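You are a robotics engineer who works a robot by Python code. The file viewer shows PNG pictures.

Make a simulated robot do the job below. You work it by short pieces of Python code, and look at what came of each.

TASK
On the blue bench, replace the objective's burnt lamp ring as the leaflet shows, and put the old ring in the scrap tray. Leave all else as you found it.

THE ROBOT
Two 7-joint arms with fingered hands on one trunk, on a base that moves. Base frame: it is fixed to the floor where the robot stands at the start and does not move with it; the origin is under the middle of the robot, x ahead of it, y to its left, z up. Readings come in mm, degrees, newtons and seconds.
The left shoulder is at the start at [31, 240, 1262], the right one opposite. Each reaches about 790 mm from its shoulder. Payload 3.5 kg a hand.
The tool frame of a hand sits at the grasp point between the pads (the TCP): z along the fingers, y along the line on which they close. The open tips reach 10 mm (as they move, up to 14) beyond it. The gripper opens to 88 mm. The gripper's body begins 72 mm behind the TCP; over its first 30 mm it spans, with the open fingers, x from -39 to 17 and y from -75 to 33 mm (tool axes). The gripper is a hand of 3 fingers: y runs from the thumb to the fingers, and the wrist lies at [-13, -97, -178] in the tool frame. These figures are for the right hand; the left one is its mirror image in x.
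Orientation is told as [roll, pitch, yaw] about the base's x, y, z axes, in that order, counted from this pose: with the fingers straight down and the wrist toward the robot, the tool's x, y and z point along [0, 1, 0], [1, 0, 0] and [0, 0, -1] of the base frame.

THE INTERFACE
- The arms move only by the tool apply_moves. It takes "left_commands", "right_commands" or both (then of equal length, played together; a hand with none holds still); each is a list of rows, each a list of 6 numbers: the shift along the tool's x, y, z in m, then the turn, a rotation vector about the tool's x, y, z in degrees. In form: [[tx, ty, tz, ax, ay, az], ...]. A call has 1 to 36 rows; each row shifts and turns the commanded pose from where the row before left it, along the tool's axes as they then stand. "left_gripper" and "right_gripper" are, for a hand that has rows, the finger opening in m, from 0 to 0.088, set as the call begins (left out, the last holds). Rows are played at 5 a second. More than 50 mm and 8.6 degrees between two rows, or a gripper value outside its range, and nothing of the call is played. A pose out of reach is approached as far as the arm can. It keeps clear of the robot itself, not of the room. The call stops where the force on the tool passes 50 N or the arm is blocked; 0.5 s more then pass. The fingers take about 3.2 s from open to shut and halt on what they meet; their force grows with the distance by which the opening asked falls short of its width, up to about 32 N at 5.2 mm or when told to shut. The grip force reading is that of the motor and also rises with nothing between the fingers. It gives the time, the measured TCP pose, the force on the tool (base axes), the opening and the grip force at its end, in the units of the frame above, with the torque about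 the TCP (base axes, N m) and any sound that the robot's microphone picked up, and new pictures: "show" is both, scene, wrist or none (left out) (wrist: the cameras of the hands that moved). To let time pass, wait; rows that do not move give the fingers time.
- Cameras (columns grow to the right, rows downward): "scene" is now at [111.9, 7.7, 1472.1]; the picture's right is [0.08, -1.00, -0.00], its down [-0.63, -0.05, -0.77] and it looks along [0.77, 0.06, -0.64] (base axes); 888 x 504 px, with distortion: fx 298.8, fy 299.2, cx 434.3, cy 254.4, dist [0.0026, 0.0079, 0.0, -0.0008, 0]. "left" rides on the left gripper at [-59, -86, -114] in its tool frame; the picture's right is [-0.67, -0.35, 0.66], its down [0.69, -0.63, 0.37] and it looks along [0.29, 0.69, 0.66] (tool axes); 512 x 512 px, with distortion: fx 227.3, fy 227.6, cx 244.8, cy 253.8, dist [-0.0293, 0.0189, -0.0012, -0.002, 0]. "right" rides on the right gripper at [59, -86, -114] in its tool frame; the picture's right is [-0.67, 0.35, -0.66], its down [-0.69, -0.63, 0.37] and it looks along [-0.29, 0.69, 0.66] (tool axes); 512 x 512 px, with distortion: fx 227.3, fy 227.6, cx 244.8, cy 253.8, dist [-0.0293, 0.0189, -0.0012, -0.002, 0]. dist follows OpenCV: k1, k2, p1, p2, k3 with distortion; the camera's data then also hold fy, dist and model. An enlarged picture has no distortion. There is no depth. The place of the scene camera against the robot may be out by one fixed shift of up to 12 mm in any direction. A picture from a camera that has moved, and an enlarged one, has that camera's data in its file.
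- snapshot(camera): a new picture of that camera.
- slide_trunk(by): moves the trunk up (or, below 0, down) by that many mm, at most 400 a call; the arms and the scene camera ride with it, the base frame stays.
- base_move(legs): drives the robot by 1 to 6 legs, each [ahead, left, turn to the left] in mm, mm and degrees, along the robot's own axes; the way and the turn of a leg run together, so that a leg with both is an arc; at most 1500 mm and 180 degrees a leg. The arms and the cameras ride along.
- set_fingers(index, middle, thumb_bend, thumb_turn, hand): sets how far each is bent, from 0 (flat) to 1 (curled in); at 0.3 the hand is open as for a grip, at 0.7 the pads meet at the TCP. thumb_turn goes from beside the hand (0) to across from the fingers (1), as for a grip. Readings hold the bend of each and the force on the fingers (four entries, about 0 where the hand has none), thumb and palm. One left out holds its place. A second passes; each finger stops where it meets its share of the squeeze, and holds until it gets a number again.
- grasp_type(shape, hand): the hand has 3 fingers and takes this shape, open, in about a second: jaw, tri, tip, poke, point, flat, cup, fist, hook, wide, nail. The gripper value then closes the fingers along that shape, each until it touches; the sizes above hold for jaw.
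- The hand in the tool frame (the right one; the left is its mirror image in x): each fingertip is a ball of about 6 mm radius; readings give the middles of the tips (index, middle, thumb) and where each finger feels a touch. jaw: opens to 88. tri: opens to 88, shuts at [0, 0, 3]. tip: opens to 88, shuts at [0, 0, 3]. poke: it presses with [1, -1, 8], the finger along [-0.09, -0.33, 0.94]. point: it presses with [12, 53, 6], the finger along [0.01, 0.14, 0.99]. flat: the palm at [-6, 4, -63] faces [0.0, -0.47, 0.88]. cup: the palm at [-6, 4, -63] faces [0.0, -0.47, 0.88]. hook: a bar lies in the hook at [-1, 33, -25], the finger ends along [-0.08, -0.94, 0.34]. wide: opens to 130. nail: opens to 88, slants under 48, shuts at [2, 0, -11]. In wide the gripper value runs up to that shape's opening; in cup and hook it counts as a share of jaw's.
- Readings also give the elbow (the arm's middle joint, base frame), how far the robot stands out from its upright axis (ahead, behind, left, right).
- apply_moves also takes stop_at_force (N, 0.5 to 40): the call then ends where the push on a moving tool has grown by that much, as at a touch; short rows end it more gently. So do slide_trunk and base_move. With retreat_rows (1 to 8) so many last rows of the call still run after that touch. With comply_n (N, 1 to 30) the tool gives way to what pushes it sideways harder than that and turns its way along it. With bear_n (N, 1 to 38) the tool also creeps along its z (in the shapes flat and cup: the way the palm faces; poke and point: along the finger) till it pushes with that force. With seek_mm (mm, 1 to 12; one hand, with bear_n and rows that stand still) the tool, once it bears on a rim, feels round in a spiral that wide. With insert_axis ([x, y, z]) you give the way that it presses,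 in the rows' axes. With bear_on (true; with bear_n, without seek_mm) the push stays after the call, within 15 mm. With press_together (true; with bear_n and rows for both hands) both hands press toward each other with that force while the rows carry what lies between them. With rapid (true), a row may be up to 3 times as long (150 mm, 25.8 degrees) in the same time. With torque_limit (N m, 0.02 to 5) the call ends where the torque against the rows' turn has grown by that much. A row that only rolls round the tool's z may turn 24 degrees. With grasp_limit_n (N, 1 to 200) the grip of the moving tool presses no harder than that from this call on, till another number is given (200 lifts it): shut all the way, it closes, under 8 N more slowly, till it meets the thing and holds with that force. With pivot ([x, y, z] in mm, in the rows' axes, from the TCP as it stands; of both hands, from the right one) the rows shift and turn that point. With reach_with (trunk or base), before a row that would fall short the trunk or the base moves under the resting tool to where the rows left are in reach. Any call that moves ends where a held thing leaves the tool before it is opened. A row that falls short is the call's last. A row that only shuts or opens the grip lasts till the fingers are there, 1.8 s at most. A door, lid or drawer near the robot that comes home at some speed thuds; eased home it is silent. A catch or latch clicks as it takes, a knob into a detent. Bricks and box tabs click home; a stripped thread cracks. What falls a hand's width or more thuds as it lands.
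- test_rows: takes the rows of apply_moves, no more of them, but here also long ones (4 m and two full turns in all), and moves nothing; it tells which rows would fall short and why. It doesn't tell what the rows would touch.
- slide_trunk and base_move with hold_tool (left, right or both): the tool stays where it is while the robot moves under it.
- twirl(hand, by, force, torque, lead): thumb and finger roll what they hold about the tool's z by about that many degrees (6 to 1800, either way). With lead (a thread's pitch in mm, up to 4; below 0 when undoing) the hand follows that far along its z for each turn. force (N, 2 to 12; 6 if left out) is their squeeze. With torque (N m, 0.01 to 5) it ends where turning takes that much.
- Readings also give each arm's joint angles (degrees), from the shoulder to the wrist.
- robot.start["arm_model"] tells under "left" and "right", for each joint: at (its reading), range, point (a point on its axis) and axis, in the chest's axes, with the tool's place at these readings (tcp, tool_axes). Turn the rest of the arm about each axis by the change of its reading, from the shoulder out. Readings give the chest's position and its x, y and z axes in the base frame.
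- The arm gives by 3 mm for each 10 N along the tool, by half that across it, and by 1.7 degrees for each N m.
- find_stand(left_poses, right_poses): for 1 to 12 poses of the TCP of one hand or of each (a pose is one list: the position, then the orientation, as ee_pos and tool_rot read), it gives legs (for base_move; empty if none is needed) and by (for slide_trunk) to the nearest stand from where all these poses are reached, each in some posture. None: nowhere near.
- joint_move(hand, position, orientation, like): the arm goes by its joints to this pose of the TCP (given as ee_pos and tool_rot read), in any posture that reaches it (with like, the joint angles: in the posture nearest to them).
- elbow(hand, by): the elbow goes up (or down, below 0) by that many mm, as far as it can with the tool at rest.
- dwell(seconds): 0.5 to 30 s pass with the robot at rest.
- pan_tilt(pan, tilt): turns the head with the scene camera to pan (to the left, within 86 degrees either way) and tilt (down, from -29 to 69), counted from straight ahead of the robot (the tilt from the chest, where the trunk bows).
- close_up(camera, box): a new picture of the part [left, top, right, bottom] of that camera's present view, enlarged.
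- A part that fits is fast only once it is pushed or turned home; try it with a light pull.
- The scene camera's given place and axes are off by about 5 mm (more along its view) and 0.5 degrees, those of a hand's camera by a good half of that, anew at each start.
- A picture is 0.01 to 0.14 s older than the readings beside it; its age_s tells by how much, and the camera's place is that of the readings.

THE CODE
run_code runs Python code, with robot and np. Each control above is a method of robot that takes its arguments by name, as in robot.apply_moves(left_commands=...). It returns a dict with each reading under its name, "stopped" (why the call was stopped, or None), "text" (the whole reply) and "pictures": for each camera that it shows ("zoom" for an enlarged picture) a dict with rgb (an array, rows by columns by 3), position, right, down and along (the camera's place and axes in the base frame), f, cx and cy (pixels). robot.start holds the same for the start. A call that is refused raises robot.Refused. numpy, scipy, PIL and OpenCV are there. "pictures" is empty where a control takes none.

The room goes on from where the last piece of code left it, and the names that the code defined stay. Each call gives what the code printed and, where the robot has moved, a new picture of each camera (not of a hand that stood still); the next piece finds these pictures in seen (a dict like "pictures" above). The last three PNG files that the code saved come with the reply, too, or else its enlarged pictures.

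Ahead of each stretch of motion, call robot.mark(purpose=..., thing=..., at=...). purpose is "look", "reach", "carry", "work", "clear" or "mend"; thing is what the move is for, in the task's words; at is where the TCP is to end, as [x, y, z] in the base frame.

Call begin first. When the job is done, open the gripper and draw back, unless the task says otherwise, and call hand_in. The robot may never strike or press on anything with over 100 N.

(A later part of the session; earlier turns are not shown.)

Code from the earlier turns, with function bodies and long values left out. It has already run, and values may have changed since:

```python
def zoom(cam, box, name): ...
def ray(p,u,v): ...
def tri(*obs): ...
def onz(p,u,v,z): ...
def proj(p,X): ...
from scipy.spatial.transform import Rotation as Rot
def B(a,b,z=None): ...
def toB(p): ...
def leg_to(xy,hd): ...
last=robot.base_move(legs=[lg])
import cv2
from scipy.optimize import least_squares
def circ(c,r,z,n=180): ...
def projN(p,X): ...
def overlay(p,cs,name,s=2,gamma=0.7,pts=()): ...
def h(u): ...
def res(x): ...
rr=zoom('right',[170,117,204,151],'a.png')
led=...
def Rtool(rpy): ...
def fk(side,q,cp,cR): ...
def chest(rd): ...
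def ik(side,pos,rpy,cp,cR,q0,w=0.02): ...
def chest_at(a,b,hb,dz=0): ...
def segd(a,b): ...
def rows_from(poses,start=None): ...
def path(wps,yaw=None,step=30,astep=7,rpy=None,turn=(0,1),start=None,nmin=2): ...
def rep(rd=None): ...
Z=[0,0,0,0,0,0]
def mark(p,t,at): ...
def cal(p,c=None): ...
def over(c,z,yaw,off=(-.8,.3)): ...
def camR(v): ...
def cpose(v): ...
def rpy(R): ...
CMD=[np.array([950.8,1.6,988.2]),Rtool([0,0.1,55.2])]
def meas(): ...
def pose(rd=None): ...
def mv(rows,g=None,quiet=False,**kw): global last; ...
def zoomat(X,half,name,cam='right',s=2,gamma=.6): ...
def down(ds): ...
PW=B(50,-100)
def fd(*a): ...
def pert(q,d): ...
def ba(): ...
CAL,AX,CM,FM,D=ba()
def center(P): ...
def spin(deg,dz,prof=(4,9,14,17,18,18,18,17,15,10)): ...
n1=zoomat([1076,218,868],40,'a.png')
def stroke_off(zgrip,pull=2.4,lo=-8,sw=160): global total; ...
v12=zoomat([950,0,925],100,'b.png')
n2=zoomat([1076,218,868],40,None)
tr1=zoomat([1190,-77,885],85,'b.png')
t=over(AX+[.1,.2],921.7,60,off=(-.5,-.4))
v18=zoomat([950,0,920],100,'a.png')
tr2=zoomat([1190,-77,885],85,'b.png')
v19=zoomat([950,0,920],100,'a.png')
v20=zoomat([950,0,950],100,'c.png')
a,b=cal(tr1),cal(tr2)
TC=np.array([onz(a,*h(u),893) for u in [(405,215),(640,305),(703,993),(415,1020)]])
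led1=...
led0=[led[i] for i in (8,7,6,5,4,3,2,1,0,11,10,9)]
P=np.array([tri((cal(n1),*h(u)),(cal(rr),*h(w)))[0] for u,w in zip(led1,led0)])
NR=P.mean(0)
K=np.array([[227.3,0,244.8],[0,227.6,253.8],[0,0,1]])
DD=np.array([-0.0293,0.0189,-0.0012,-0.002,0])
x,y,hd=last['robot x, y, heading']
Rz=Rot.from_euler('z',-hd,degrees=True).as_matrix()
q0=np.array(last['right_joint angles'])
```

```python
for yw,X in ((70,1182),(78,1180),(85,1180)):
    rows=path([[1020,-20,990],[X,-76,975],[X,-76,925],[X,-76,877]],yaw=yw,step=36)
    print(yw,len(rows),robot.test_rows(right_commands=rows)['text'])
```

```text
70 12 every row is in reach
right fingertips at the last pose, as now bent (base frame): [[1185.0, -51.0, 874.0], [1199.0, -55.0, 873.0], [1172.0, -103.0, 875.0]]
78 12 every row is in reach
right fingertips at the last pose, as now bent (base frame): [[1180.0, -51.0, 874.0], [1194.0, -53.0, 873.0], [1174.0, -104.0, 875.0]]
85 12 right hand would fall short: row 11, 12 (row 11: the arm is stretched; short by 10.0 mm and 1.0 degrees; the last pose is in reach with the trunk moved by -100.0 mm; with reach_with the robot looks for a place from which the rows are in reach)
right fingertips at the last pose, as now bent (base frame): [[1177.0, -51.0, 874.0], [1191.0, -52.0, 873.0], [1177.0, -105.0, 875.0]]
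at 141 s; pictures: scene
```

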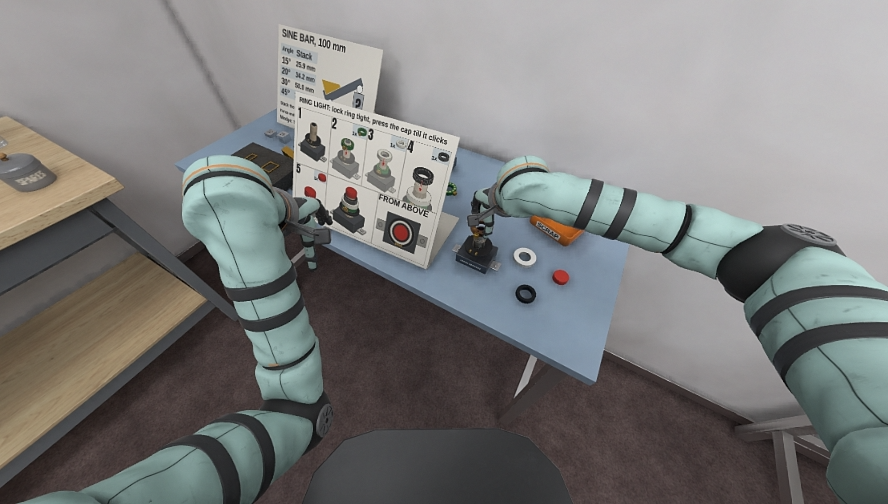

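```python
mark('carry','burnt lamp ring',[1183,-75,874])
mv(path([[1020,-20,990],[1183,-75,975],[1183,-75,925],[1183,-75,886]],yaw=68,step=36))
mv(down([2.5,2.5,2,2]+[1.5]*6),stop_at_force=2.5)
v21=zoomat([1183,-75,875],130,'a.png')
```

```text
stopped: None | clock 144.5 | ee_pos [1182.7, -72.8, 886.2] | tool_rot [0.1, 0.0, 68.1] | force [0.0, -0.2, 0.0] | wrist_torque [0.01, -0.01, -0.02] | gripper_width 39.6 | grasp_force 7.7 | finger forces [5.3, 3.4, 0.0, 0.0, 8.6, 0.0] | fingertips [[4.8, 24.9, 3.6], [-9.1, 24.8, 2.8], [-0.5, -29.2, 3.4]] | joint angles [57.3, 38.0, -50.0, 35.6, 96.6, -47.3, -13.3]
   >> right_touch: [[4.7, 20.9, 2.8], [-6.8, 21.0, 3.0], [0.5, -25.3, 2.6]]
   >> right joints allow a turn about the tool's z of: [0.0, 0.0]
   meas [1183.4  -72.6  887.1] [ 0.  -0.  68.2] dev [0.4 2.4 1.1] [ 0.  -0.   0.2] cmd [1183.1  -74.2  886.4]
stopped: stopped in row 7 (right hand): the force on the tool changed by as much as was asked; the commanded pose now lies on the row's line, as far along as the tool got | clock 146.4 | ee_pos [1182.7, -75.5, 875.8] | tool_rot [0.1, 0.0, 68.1] | force [0.8, -0.2, 0.4] | wrist_torque [-0.01, 0.0, 0.02] | gripper_width 39.8 | grasp_force 8.3 | finger forces [5.2, 3.7, 0.0, 0.0, 8.7, 0.0] | fingertips [[4.8, 24.9, 3.6], [-9.1, 24.8, 2.8], [1.2, -29.0, 4.0]] | joint angles [57.1, 36.4, -49.0, 32.5, 97.2, -46.5, -16.4]
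   >> right_touch: [[5.0, 21.2, 2.6], [-6.8, 20.9, 2.6], [2.1, -24.8, 3.5]]
   >> right joints allow a turn about the tool's z of: [0.0, 0.0]
   >> stopped in row 7 (right hand): the force on the tool changed by as much as was asked; the commanded pose now lies on the row's line, as far along as the tool got
   meas [1183.1  -74.4  875.4] [ 0.1 -0.1 68.2] dev [ 0.  -0.2  7. ] [0.1 0.1 0.1] cmd [1183.1  -74.4  875.4]
at 146 s; pictures: scene, right, a.png
```

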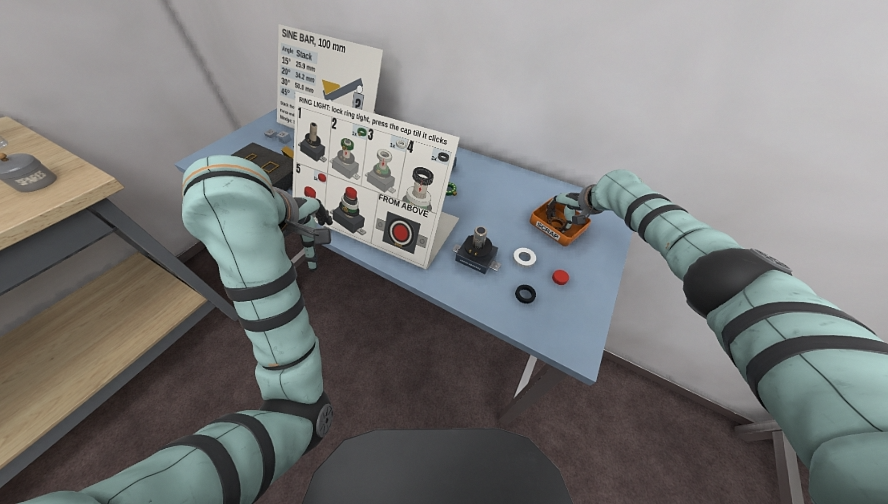

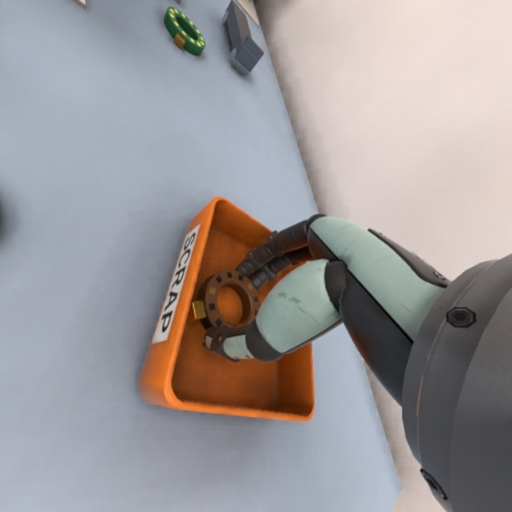

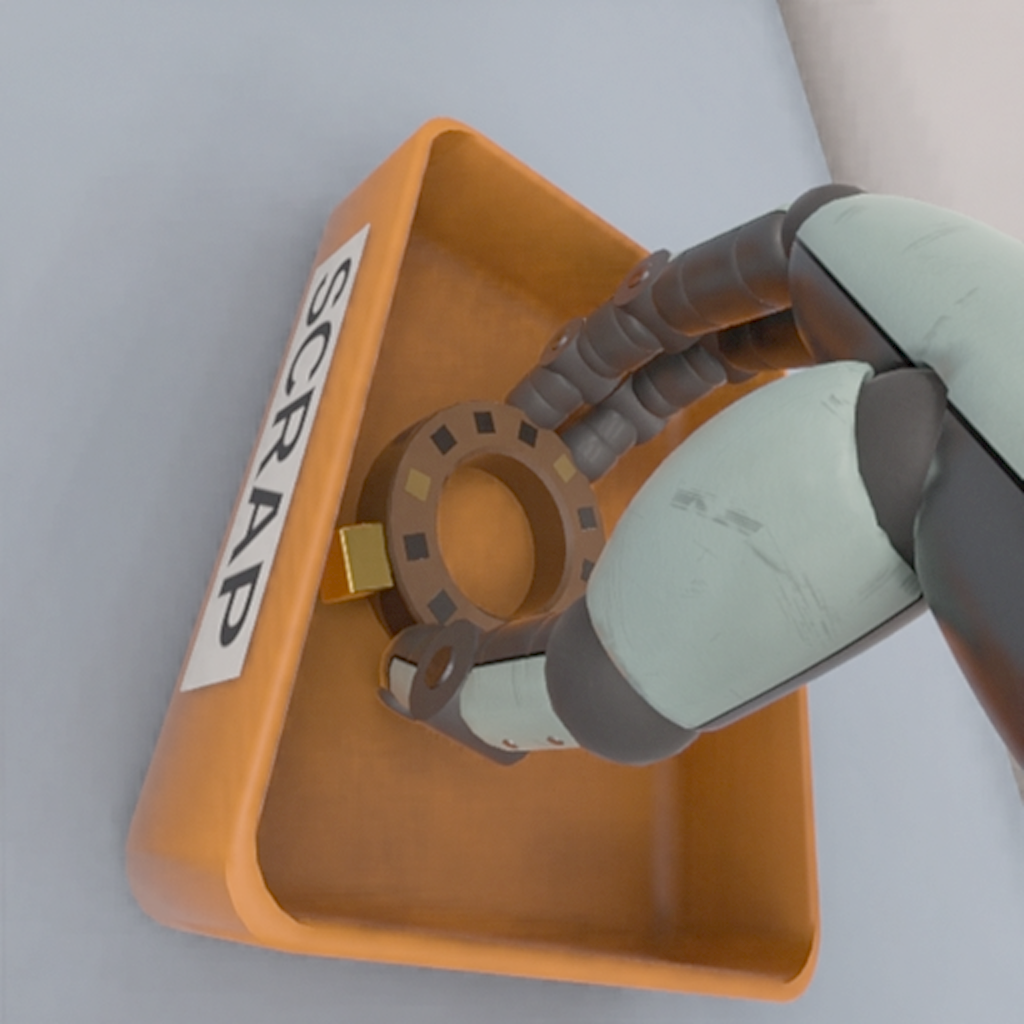

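```python
n3=zoomat([1078,222,868],36,None)
s5=zoomat([985,-70,880],60,None,cam='scene')
STAND1=last['robot x, y, heading']
mark('clear','burnt lamp ring',[1183,-75,930])
mv([Z],g=55,quiet=True)
mark('reach','new lamp ring',[1078,226,872])
mv(path([[1183,-75,905],[1183,-75,945],[1120,-20,950]],yaw=82,step=30,turn=(.3,1)))
lg=leg_to(B(-414,-105),16+54);print(lg)
last=robot.base_move(legs=[lg],hold_tool='right');print(last['text'])
CMD[:]=meas();print(CMD[0],toB(last['robot x, y, heading'][:2]))
```

```text
stopped: None | clock 149.7 | ee_pos [1120.9, -21.0, 949.8] | tool_rot [0.0, -0.1, 81.9] | force [-0.8, -0.1, 0.2] | wrist_torque [0.0, 0.0, -0.01] | gripper_width 55.5 | grasp_force 0.0 | finger forces [0.1, 0.0, 0.1, 0.0, 0.1, 0.0] | fingertips [[4.6, 32.6, 4.0], [-9.8, 33.3, 3.0], [1.1, -35.1, 3.3]] | joint angles [60.5, 40.2, -49.8, 51.3, 96.7, -58.0, -7.1]
   >> right joints allow a turn about the tool's z of: [110.0, -20.0]
   meas [1119.5  -20.3  949.4] [ 0.  -0.2 81.9] dev [-0.5 -0.3 -0.6] [ 0.2  0.  -0.1] cmd [1119.8  -20.1  949.8]
[142.86472716084003, -14.076425241457047, 22.799999999999997]
clock: 153.6
left_ee_pos: [560.6, 255.1, 1062.6]
left_tool_rot: [0.0, 0.0, 69.4]
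left_force: [0.4, 0.6, 0.5]
left_wrist_torque: [-0.03, 0.03, -0.03]
left_gripper_width: 87.6
left_grasp_force: 0.2
left_shape: jaw
left_bend: [0.3, 0.3, 0.3, 0.97]
left_finger forces: [0.0, 0.0, 0.0, 0.1, 0.0, 0.0]
left_fingertips: [[-4.4, 49.1, 2.3], [9.0, 49.6, 3.0], [0.2, -49.6, 1.0]]
left_joint angles: [28.7, -7.8, 6.3, 129.2, 56.3, -156.3, 62.2]
left_elbow: [477.3, 16.9, 1002.6]
right_ee_pos: [1123.2, -25.6, 948.4]
right_tool_rot: [0.0, -0.3, 81.6]
right_force: [-0.6, -0.8, 0.7]
right_wrist_torque: [-0.02, 0.01, 0.01]
right_gripper_width: 55.5
right_grasp_force: 0.1
right_shape: jaw
right_bend: [0.45, 0.45, 0.45, 0.99]
right_finger forces: [0.0, 0.0, 0.0, 0.0, 0.0, 0.1]
right_fingertips: [[4.6, 32.6, 4.0], [-9.8, 33.3, 3.0], [1.1, -35.1, 3.3]]
right_joint angles: [9.8, 101.7, -42.8, 116.8, 62.7, -21.7, 42.9]
right_elbow: [1115.4, -355.7, 1302.5]
trunk travel left (down, up): [-334.0, 121.0]
robot x, y, heading: [585.9, -218.1, 69.2]
stands out: [495.0, 263.0, 306.0, 606.0]
chest position: [584.9, -232.3, 1260.0]
chest axes: [[0.3518, 0.9352, -0.0413], [-0.9359, 0.3522, 0.0015], [0.016, 0.0381, 0.9991]]
head pan, tilt: [-0.1, 50.0]
[1123.1  -24.3  948.6] [-415.9 -107.6]
at 154 s; pictures: scene, right, left, 257_zoom.png, 259_zoom.png
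```

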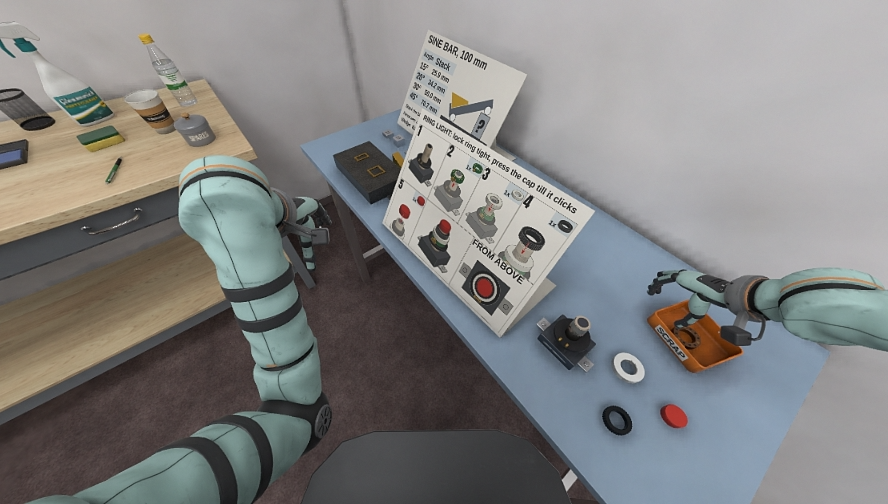

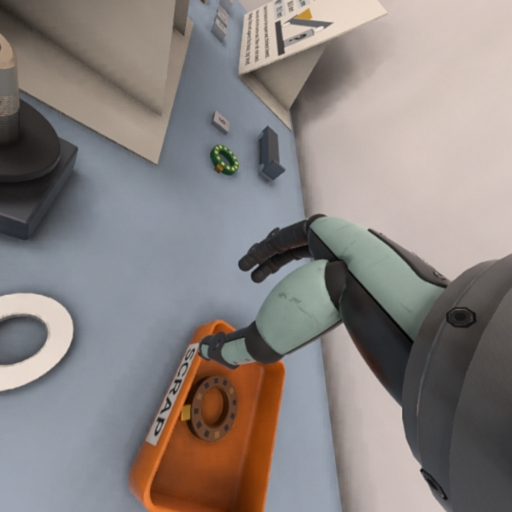

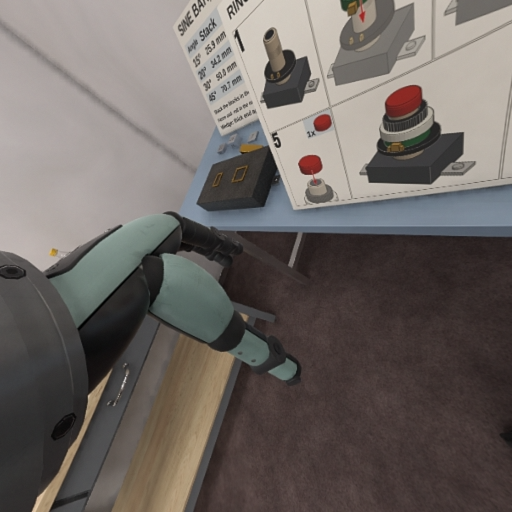

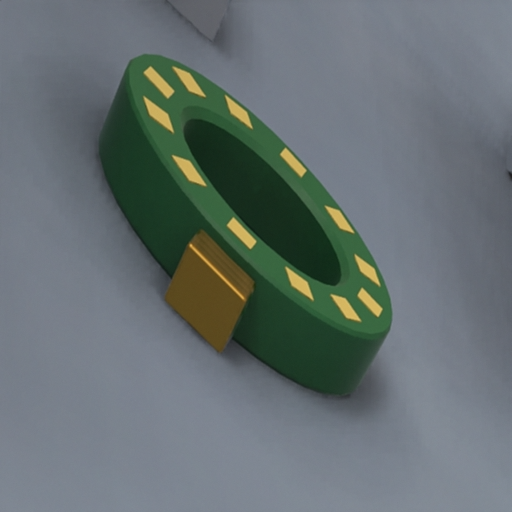

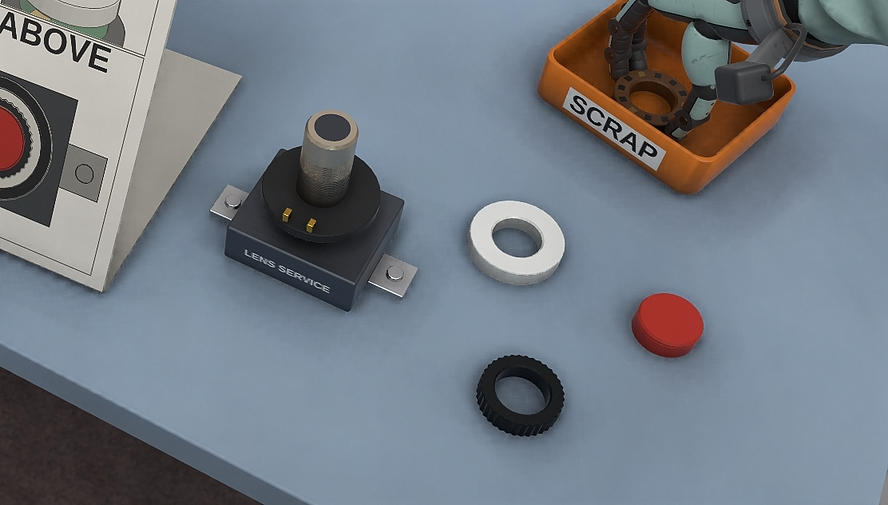

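```python
n4=zoomat([1078,222,868],36,'a.png')
def leds(p):
    im=p['rgb'].astype(float);hsv=cv2.cvtColor(p['rgb'],cv2.COLOR_RGB2HSV)
    g=((hsv[...,0]>45)&(hsv[...,0]<85)&(hsv[...,1]>90)).astype(np.uint8)
    m=((hsv[...,0]>15)&(hsv[...,0]<36)&(hsv[...,1]>80)&(hsv[...,2]>90)).astype(np.uint8)
    n,lab,st,cen=cv2.connectedComponentsWithStats(m);out=[]
    for i in range(1,n):
        k=(lab==i).astype(np.uint8);ring=cv2.dilate(k,np.ones((7,7)))-cv2.dilate(k,np.ones((3,3)))
        if st[i,4]>25 and g[ring>0].mean()>.85:out.append(cen[i])
    return np.array(out)
def fit_ring(views,x0,fixr=None):
    def model(x):
        a=np.radians(x[4]+30*np.arange(12));return np.c_[x[0]+x[3]*np.cos(a),x[1]+x[3]*np.sin(a),np.full(12,x[2])]
    L=[leds(v) for v in views];print([len(l) for l in L])
    for v,l in zip(views,L):
        P=np.array([onz(cal(v),*u,x0[2]) for u in l]);c,r_=center(P);an=np.degrees(np.arctan2(P[:,1]-c[1],P[:,0]-c[0]))
        print(c,r_,np.mean((an-x0[4]+15)%30-15).round(2)+x0[4])
fit_ring([rr,n1,n2,n3,n4],[1078,226,873,19.5,-90])
fit_ring([rr,n1,n2,n3,n4],[1078,226,871,19.5,-90])
rows=path([[1115,100,950],[1077,222,945],[1077,222,905]],yaw=133,step=36,turn=(0,.9))
print(robot.test_rows(right_commands=rows+down([17,17]))['text'])
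```

```text
[12, 12, 12, 9, 10]
[1075.1  220.6] 19.2 -90.43
[1076.8  220.3] 19.2 -90.49
[1075.9  221.4] 19.3 -90.42
[1078.3  218.5] 19.1 -90.57
[1077.9  220.3] 19.1 -90.53
[12, 12, 12, 9, 10]
[1076.6  223.3] 19.4 -90.43
[1077.8  223.8] 19.4 -90.49
[1076.7  224.2] 19.5 -90.42
[1078.   224.3] 19.4 -90.57
[1078.2  223.6] 19.3 -90.53
every row is in reach
right fingertips at the last pose, as now bent (base frame): [[1050.0, 242.0, 868.0], [1060.0, 253.0, 869.0], [1099.0, 195.0, 869.0]]
at 154 s; pictures: scene, a.png
```

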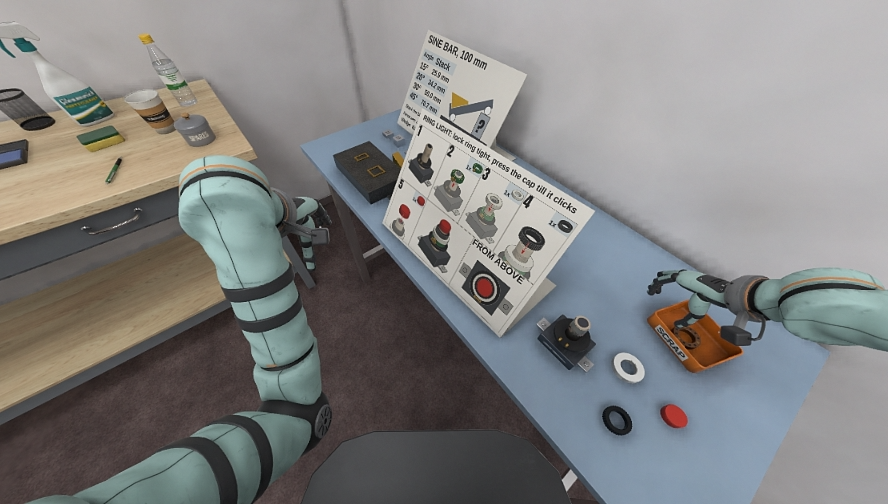

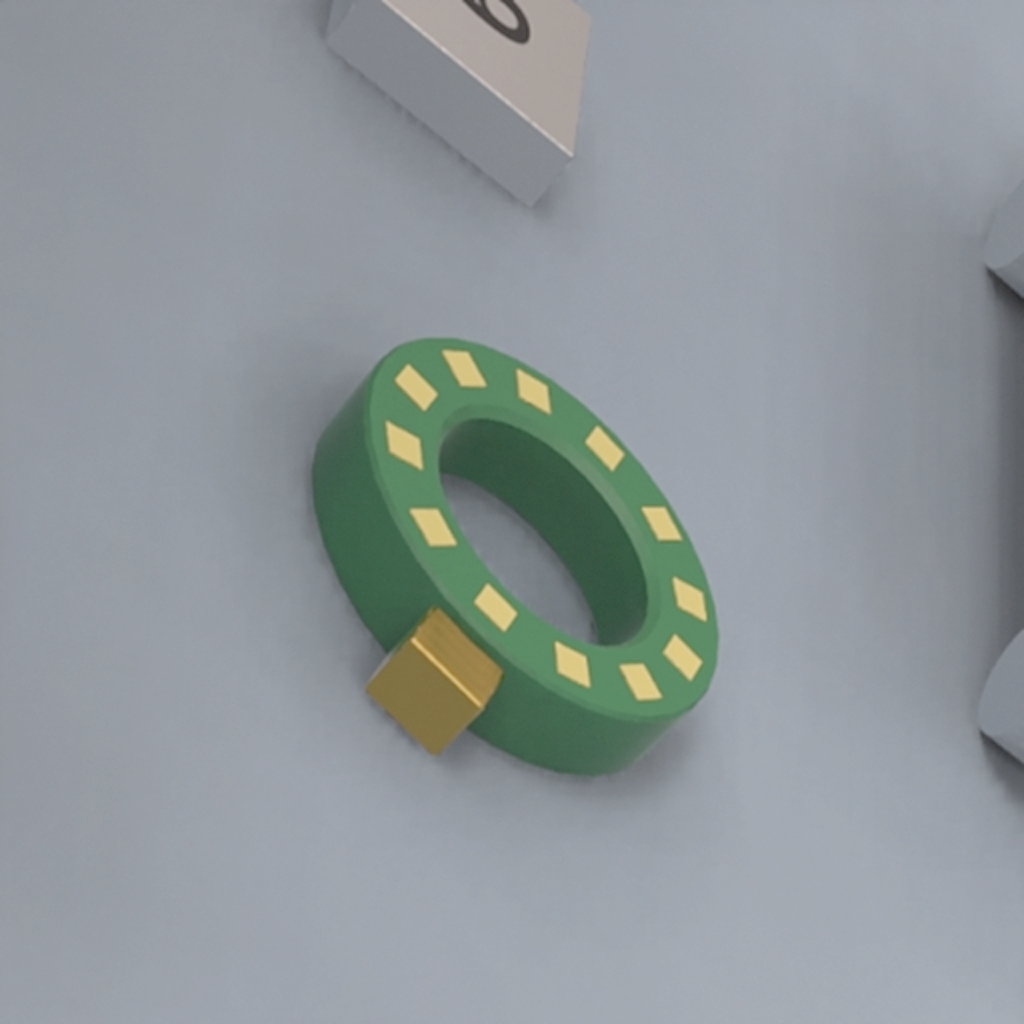

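```python
print('block',onz(cal(n4),*h((530,205)),860),onz(cal(n4),*h((328,40)),860))
NR=np.array([1077.5,223.3]);t=over(NR,871.7,133,off=(-.5,-.6))
mark('reach','new lamp ring',t)
mv(path([[1115,100,950],[t[0],t[1],945],[t[0],t[1],898]],yaw=133,step=36,turn=(0,.9)),g=61)
print(last['right_elbow'])
n5=zoomat([1078,223,868],80,'a.png')
fit_ring([n5],[1078,226,873,19.5,-90]);fit_ring([n5],[1078,226,871,19.5,-90])
```

```text
block [1057.1  289.6  860. ] [1028.9  281.9  860. ]
stopped: None | clock 156.1 | ee_pos [1075.1, 221.9, 898.5] | tool_rot [0.5, 0.0, 133.0] | force [-0.1, -0.8, -0.1] | wrist_torque [0.0, -0.02, 0.02] | gripper_width 61.9 | grasp_force 0.1 | finger forces [0.1, 0.0, 0.0, 0.1, 0.1, 0.0] | fingertips [[5.1, 36.1, 3.9], [-10.0, 36.0, 2.1], [-0.7, -37.9, 2.7]] | joint angles [53.4, 43.8, -46.3, 44.7, 123.4, -73.1, -50.2]
   >> right joints allow a turn about the tool's z of: [170.0, -10.0]
   meas [1076.   222.2  897.6] [  0.3  -0.2 133. ] dev [-0.7 -1.2 -0.4] [-0.1  0.4 -0. ] cmd [1076.5  223.   897.9]
[1052.0, -103.0, 1146.4]
[9]
[1078.   223.1] 19.1 -90.53
[9]
[1077.8  224.6] 19.4 -90.53
at 156 s; pictures: scene, right, a.png
```

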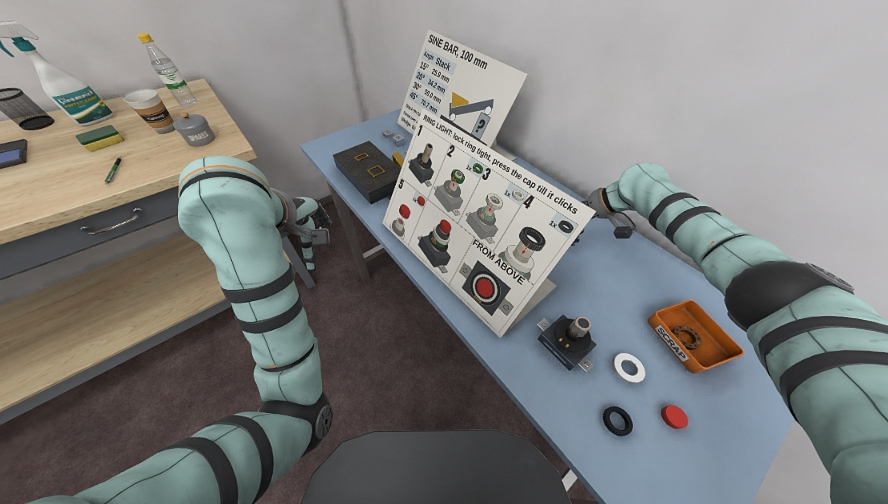

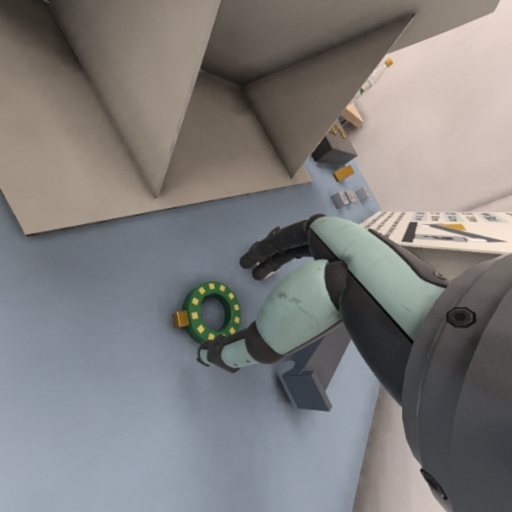

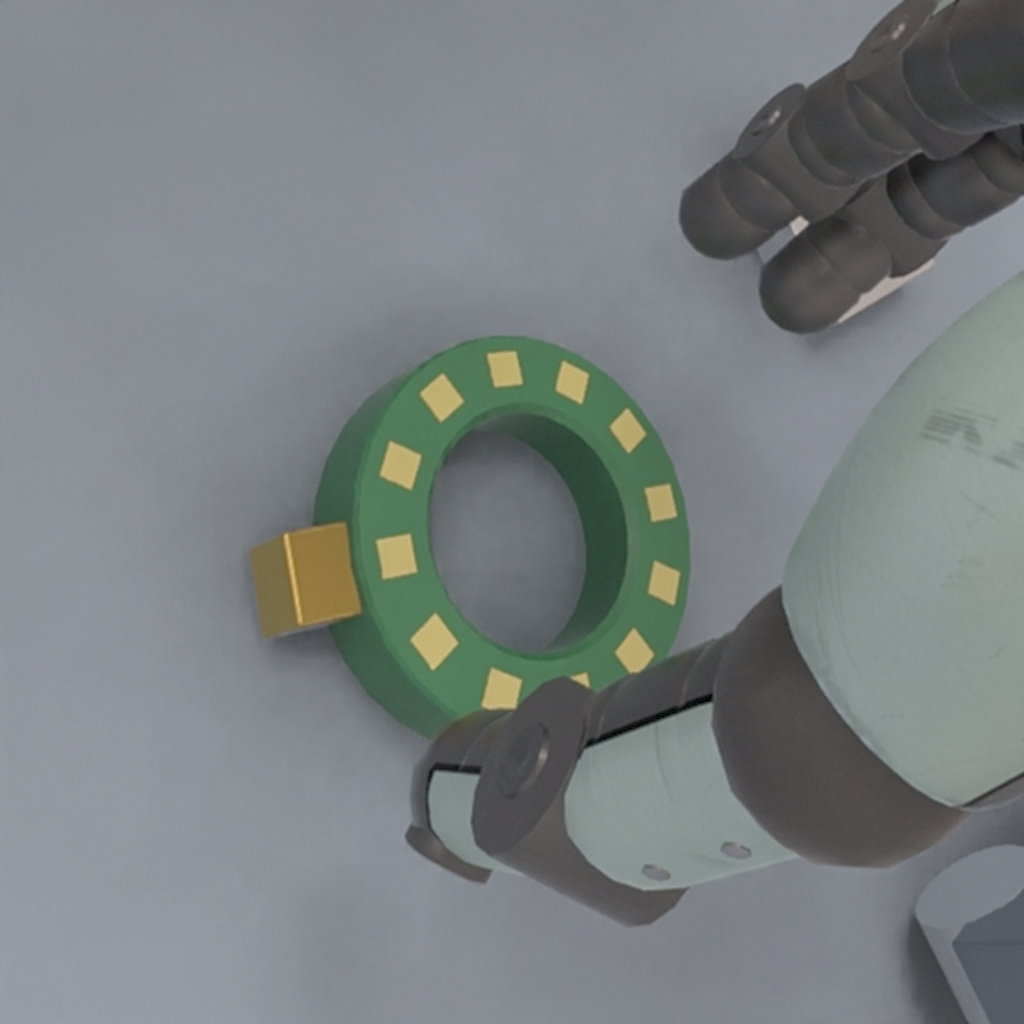

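```python
def intool(p):
    q=cal(p);t_,R=p['tool'];o=dict(q);o['position']=R.T@(q['position']-t_)
    for k in('right','down','along'):o[k]=R.T@q[k]
    return o
def ring_pnp(p,pts,r_=19.3,tilt=False):
    q=intool(p)
    def res(x):
        M=Rot.from_rotvec([x[4],x[5],0],degrees=True).as_matrix();o=[]
        for k,u in pts.items():
            a=np.radians(x[3]+30*k);o+=list(proj(q,x[:3]+M@[r_*np.cos(a),r_*np.sin(a),0])-h(u))
        return o+list(x[4:]*(0.01 if tilt else 100))
    s=least_squares(res,[0,0,0,-46,0,0]);return s.x,np.std(s.fun).round(2)
o20={0:(513,508),-1:(546,586),1:(516,427),2:(547,368),3:(600,346),4:(657,361),5:(703,405),6:(730,470)}
o19={0:(400,549),-1:(435,626),1:(402,467),2:(434,411),3:(486,387)}
o18={0:(416,547),-1:(449,620),1:(420,471),2:(453,414),3:(505,392)}
p5={0:(396,556),-1:(434,642),1:(400,465),2:(442,397),3:(505,368),4:(572,382),5:(628,430),6:(661,503),7:(664,582)}
for v,o in((v18,o18),(v19,o19),(v20,o20),(n5,p5)):print(ring_pnp(v,o),ring_pnp(v,o,tilt=True))
```

```text
(array([  0.5,  -0.6,  13.3, -46.6,   0. ,   0. ]), np.float64(0.18)) (array([  0.6,  -0.8,  13.1, -46.5,   0.4,   0.4]), np.float64(0.17))
(array([ -0.4,  -0.5,  -0.4, -46.5,   0. ,   0. ]), np.float64(0.29)) (array([ -0.3,  -0.7,  -0.6, -46.3,   0.5,   0.4]), np.float64(0.27))
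(array([ -0.7,  -0.9,   0.7, -46.1,   0. ,   0. ]), np.float64(0.49)) (array([ -0.3,  -1.4,   0.2, -46.2,   0. ,   1.5]), np.float64(0.29))
(array([ -2.6,  -0.2,  25.5, -46.5,   0. ,  -0. ]), np.float64(0.16)) (array([ -2.6,  -0.2,  25.5, -46.5,   0.1,  -0.2]), np.float64(0.15))
at 156 s; pictures: none, as the robot has not moved
```

```python
def toolmove(d): return CMD[0]+CMD[1]@np.array(d,float)
mv(path([toolmove([-2.1,.4,10]),toolmove([-2.1,.4,25.8])],step=5),g=57,stop_at_force=3)
mv([Z],g=0,grasp_limit_n=14)
n6=zoomat([1078,223,868],80,'a.png')
```

```text
stopped: None | clock 158.1 | ee_pos [1077.6, 223.4, 873.4] | tool_rot [0.3, -0.1, 133.0] | force [0.5, -0.1, -0.2] | wrist_torque [0.02, -0.01, -0.02] | gripper_width 57.5 | grasp_force 0.2 | finger forces [0.1, 0.0, 0.0, 0.0, 0.0, 0.0] | fingertips [[5.4, 34.3, 3.0], [-9.9, 33.1, 3.8], [-0.3, -35.0, 2.8]] | joint angles [53.8, 39.3, -45.1, 36.1, 123.1, -72.8, -56.3]
   >> right joints allow a turn about the tool's z of: [40.0, 0.0]
   meas [1077.6  223.9  872.3] [  0.3  -0.1 133. ] dev [-0.1 -0.8  0.2] [-0.1  0.2 -0. ] cmd [1077.7  224.4  872.1]
stopped: None | clock 159.5 | ee_pos [1077.7, 223.4, 873.4] | tool_rot [0.3, 0.0, 132.9] | force [0.0, -0.1, -0.2] | wrist_torque [-0.01, -0.02, -0.02] | gripper_width 39.8 | grasp_force 13.6 | finger forces [8.3, 4.2, 0.0, 0.0, 12.5, 0.1] | fingertips [[5.3, 24.7, 3.1], [-10.6, 25.5, 3.7], [0.5, -27.6, 2.3]] | joint angles [53.8, 39.3, -45.2, 36.2, 123.1, -72.8, -56.2]
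   >> right_mean force: [0.12, -0.12, 0.01]
   >> right_touch: [[4.7, 21.4, 3.0], [-7.8, 21.6, 3.3], [-0.2, -24.1, 2.1]]
   >> right joints allow a turn about the tool's z of: [40.0, 0.0]
   meas [1077.6  224.   872.3] [  0.3  -0.1 133. ] dev [-0.  -0.4  0.1] [-0.1  0.1 -0. ] cmd [1077.7  224.3  872.2]
at 160 s; pictures: scene, right, a.png
```

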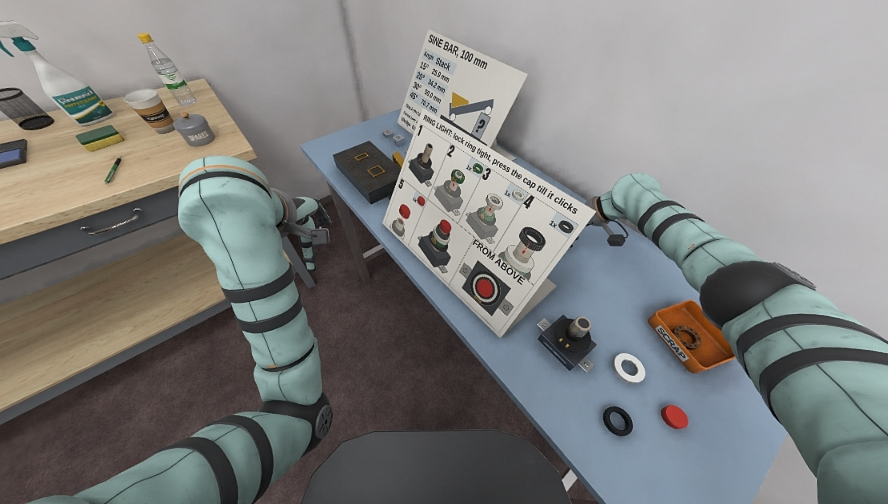

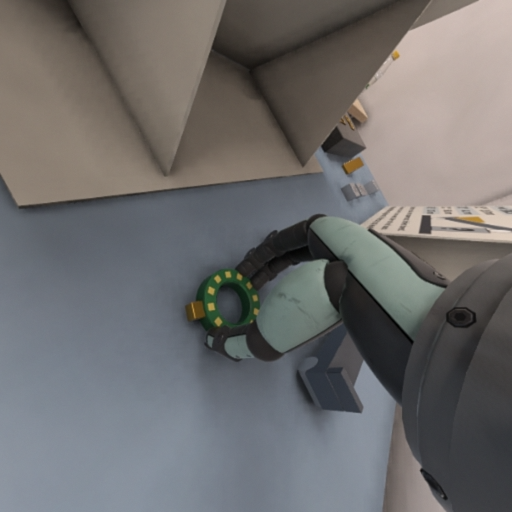

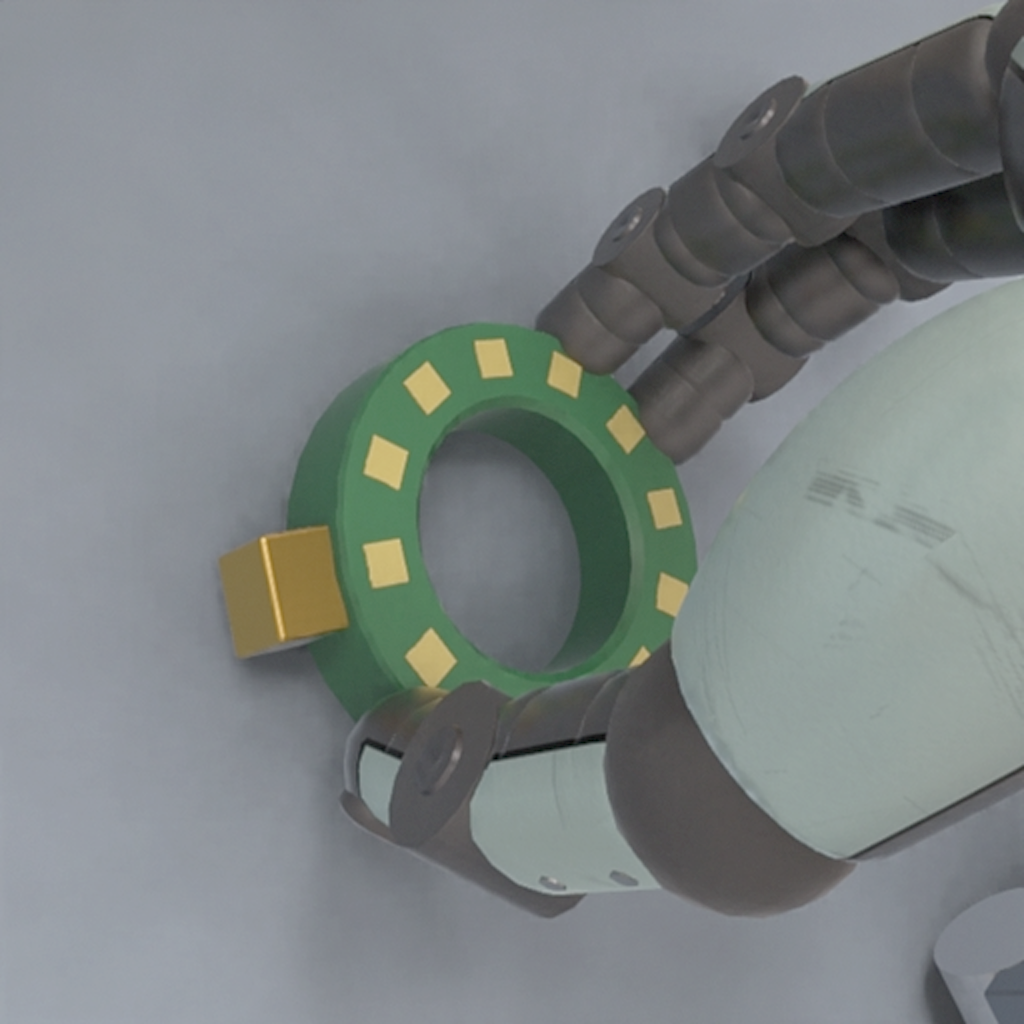

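```python
mark('carry','new lamp ring',[950,1,922])
rows=path([[1078,224,925],[1100,90,985],[1030,15,990]],yaw=78,step=34,turn=(.15,1))
print(robot.test_rows(right_commands=rows)['text'])
mv(rows)
assert not last['stopped']
lg=leg_to(STAND1[:2],STAND1[2]);print(lg)
last=robot.base_move(legs=[lg],hold_tool='right');rep()
CMD[:]=meas();print(CMD[0],last['robot x, y, heading'],last['right_elbow'])
n7=zoomat(CMD[0],80,'a.png')
```

```text
every row is in reach
right fingertips at the last pose, as now bent (base frame): [[1029.0, 40.0, 987.0], [1044.0, 37.0, 988.0], [1023.0, -12.0, 988.0]]
stopped: None | clock 162.3 | ee_pos [1030.5, 16.0, 991.3] | tool_rot [-0.1, -0.5, 77.8] | force [0.0, 0.0, -0.2] | wrist_torque [0.0, 0.03, -0.02] | gripper_width 38.6 | grasp_force 14.1 | finger forces [8.4, 4.8, 0.0, 0.0, 13.2, 0.1] | fingertips [[6.0, 25.1, 3.3], [-9.2, 23.5, 3.0], [-1.1, -28.9, 2.2]] | joint angles [23.7, 95.8, -44.5, 133.4, 55.8, -50.9, 74.7]
   >> right_touch: [[5.5, 20.6, 3.1], [-6.8, 20.9, 2.6], [-1.2, -25.0, 2.0]]
   >> right joints allow a turn about the tool's z of: [60.0, -20.0]
   meas [1030.3   15.1  990.9] [-0.2 -0.5 78. ] dev [0.3 0.1 0.9] [ 0.5 -0.3 -0. ] cmd [1030.1   15.   990.3]
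[-139.57210614359883, 13.736131837355869, -22.0]
stopped: None | clock 166.0 | ee_pos [1032.4, 10.7, 990.2] | tool_rot [0.0, -0.3, 77.4] | force [-0.8, -0.3, -0.3] | wrist_torque [0.01, 0.0, 0.04] | gripper_width 38.0 | grasp_force 14.2 | finger forces [9.0, 4.3, 0.0, 0.0, 13.3, 0.1] | fingertips [[6.0, 25.1, 3.3], [-9.2, 23.5, 3.0], [1.1, -27.5, 2.6]] | joint angles [61.8, 43.5, -54.9, 76.5, 80.8, -62.7, 29.6]
   >> right_touch: [[5.4, 21.9, 2.9], [-7.2, 21.4, 3.5], [0.4, -25.4, 2.5]]
[1033.1   12.6  990.2] [505.2, -328.7, 47.0] [979.5, -370.3, 1179.9]
at 166 s; pictures: scene, right, left, a.png
```

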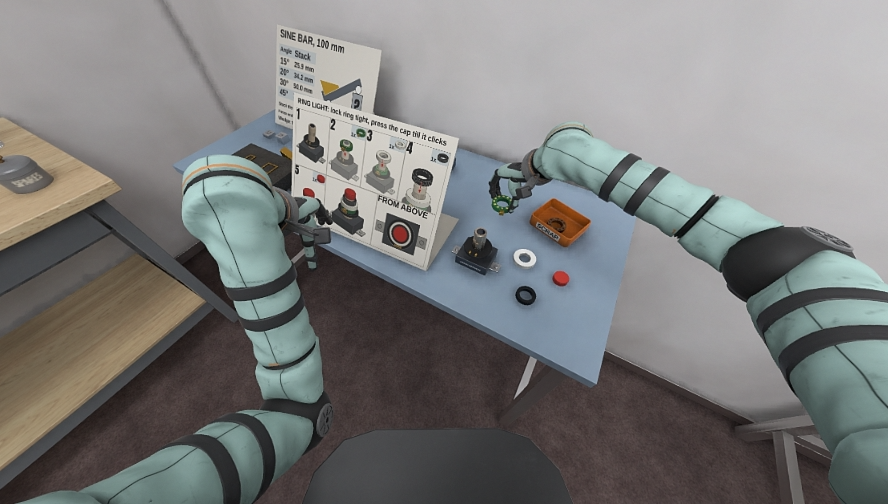

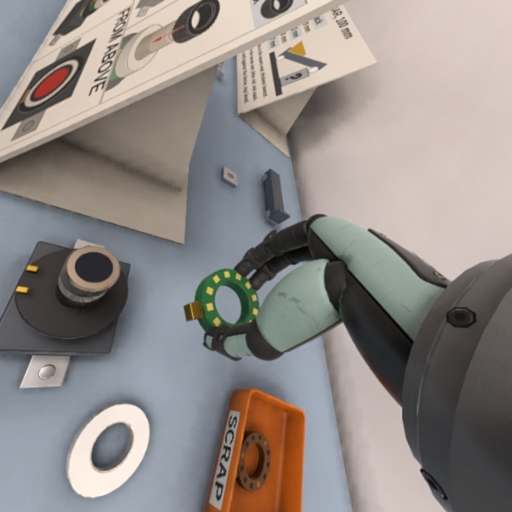

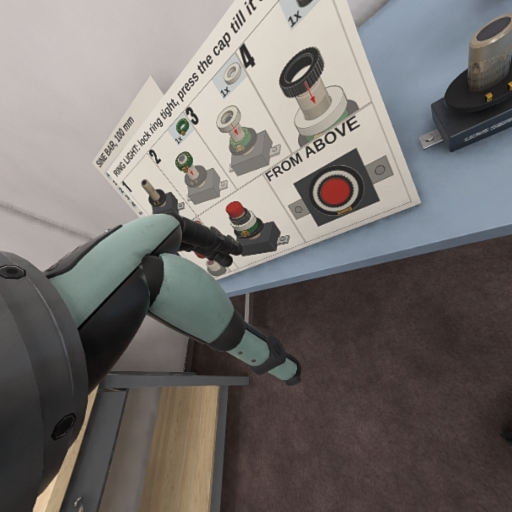

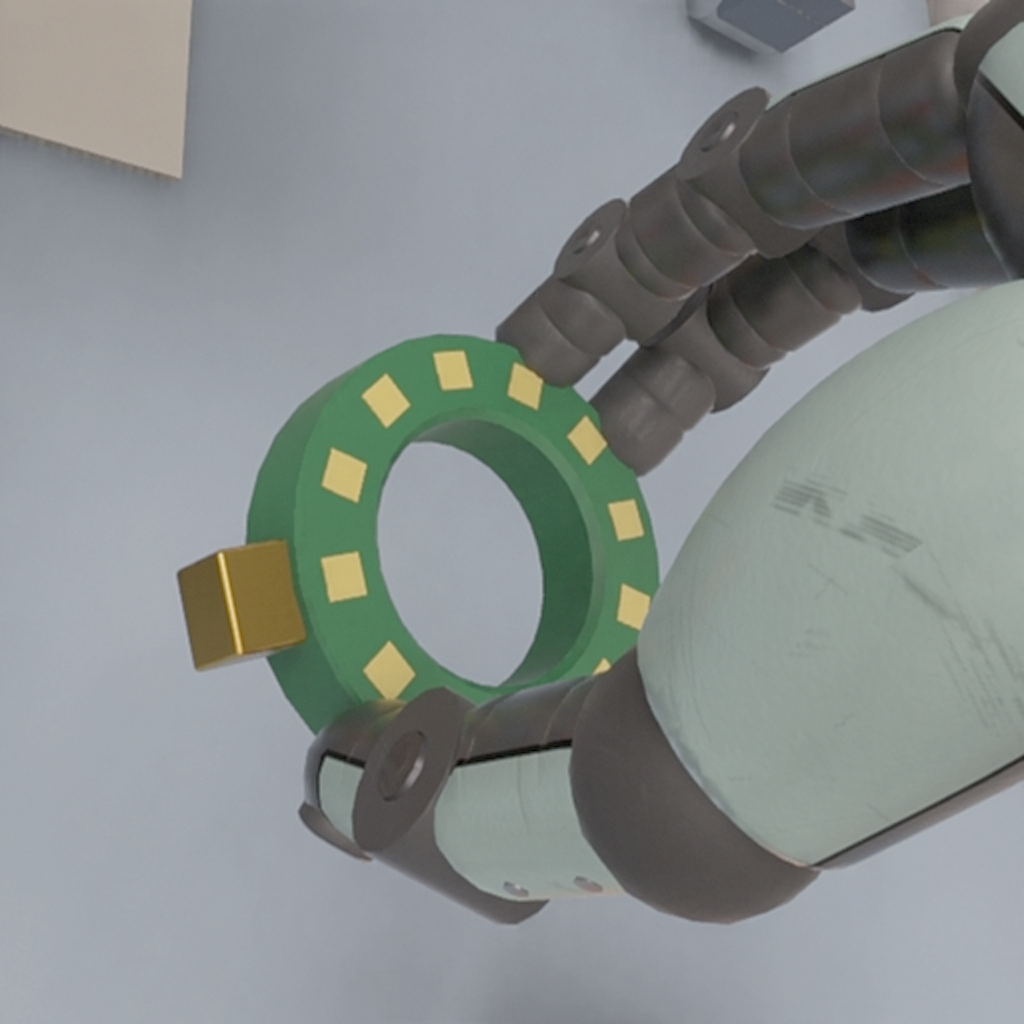

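```python
p7={0:(344,575),-1:(389,671),1:(344,475),2:(386,400),3:(453,370),4:(525,385),5:(587,440),6:(625,520)}
xr=ring_pnp(n7,p7,tilt=True);print(xr,ring_pnp(n7,p7))
t=over(AX,978,59.8,off=(-.4,-1.4))
mv(path([[t[0]+12,t[1]+2,990],t],yaw=59.8,step=22))
v22=zoomat([950,0,950],100,'a.png')
s6=zoomat([951,0,945],26,'b.png',cam='scene',s=1)
```

```text
(array([  1. ,  -1.4,   0.6, -47.2,  -0.3,  -1.1]), np.float64(0.18)) (array([  1.4,  -1.9,  -0. , -47.3,  -0. ,  -0. ]), np.float64(0.43))
stopped: None | clock 167.8 | ee_pos [950.0, -1.5, 980.2] | tool_rot [-0.1, -0.1, 60.1] | force [0.1, 0.9, -0.6] | wrist_torque [0.02, 0.0, 0.01] | gripper_width 37.5 | grasp_force 14.3 | finger forces [9.0, 4.7, 0.1, 0.1, 14.1, 0.1] | fingertips [[6.0, 25.1, 3.3], [-8.9, 23.7, 3.4], [-0.1, -27.8, 3.5]] | joint angles [59.4, 41.6, -59.3, 96.3, 63.1, -80.5, 76.6]
   >> right_touch: [[4.8, 22.1, 2.3], [-7.5, 21.2, 3.7], [0.3, -24.9, 3.7]]
   >> right joints allow a turn about the tool's z of: [70.0, -120.0]
   meas [950.8  -0.9 979.3] [-0.3 -0.  60.1] dev [-0.2 -2.6  1.3] [-0.1 -0.2  0.3] cmd [950.9   0.8 978.5]
at 168 s; pictures: scene, right, a.png, b.png
```

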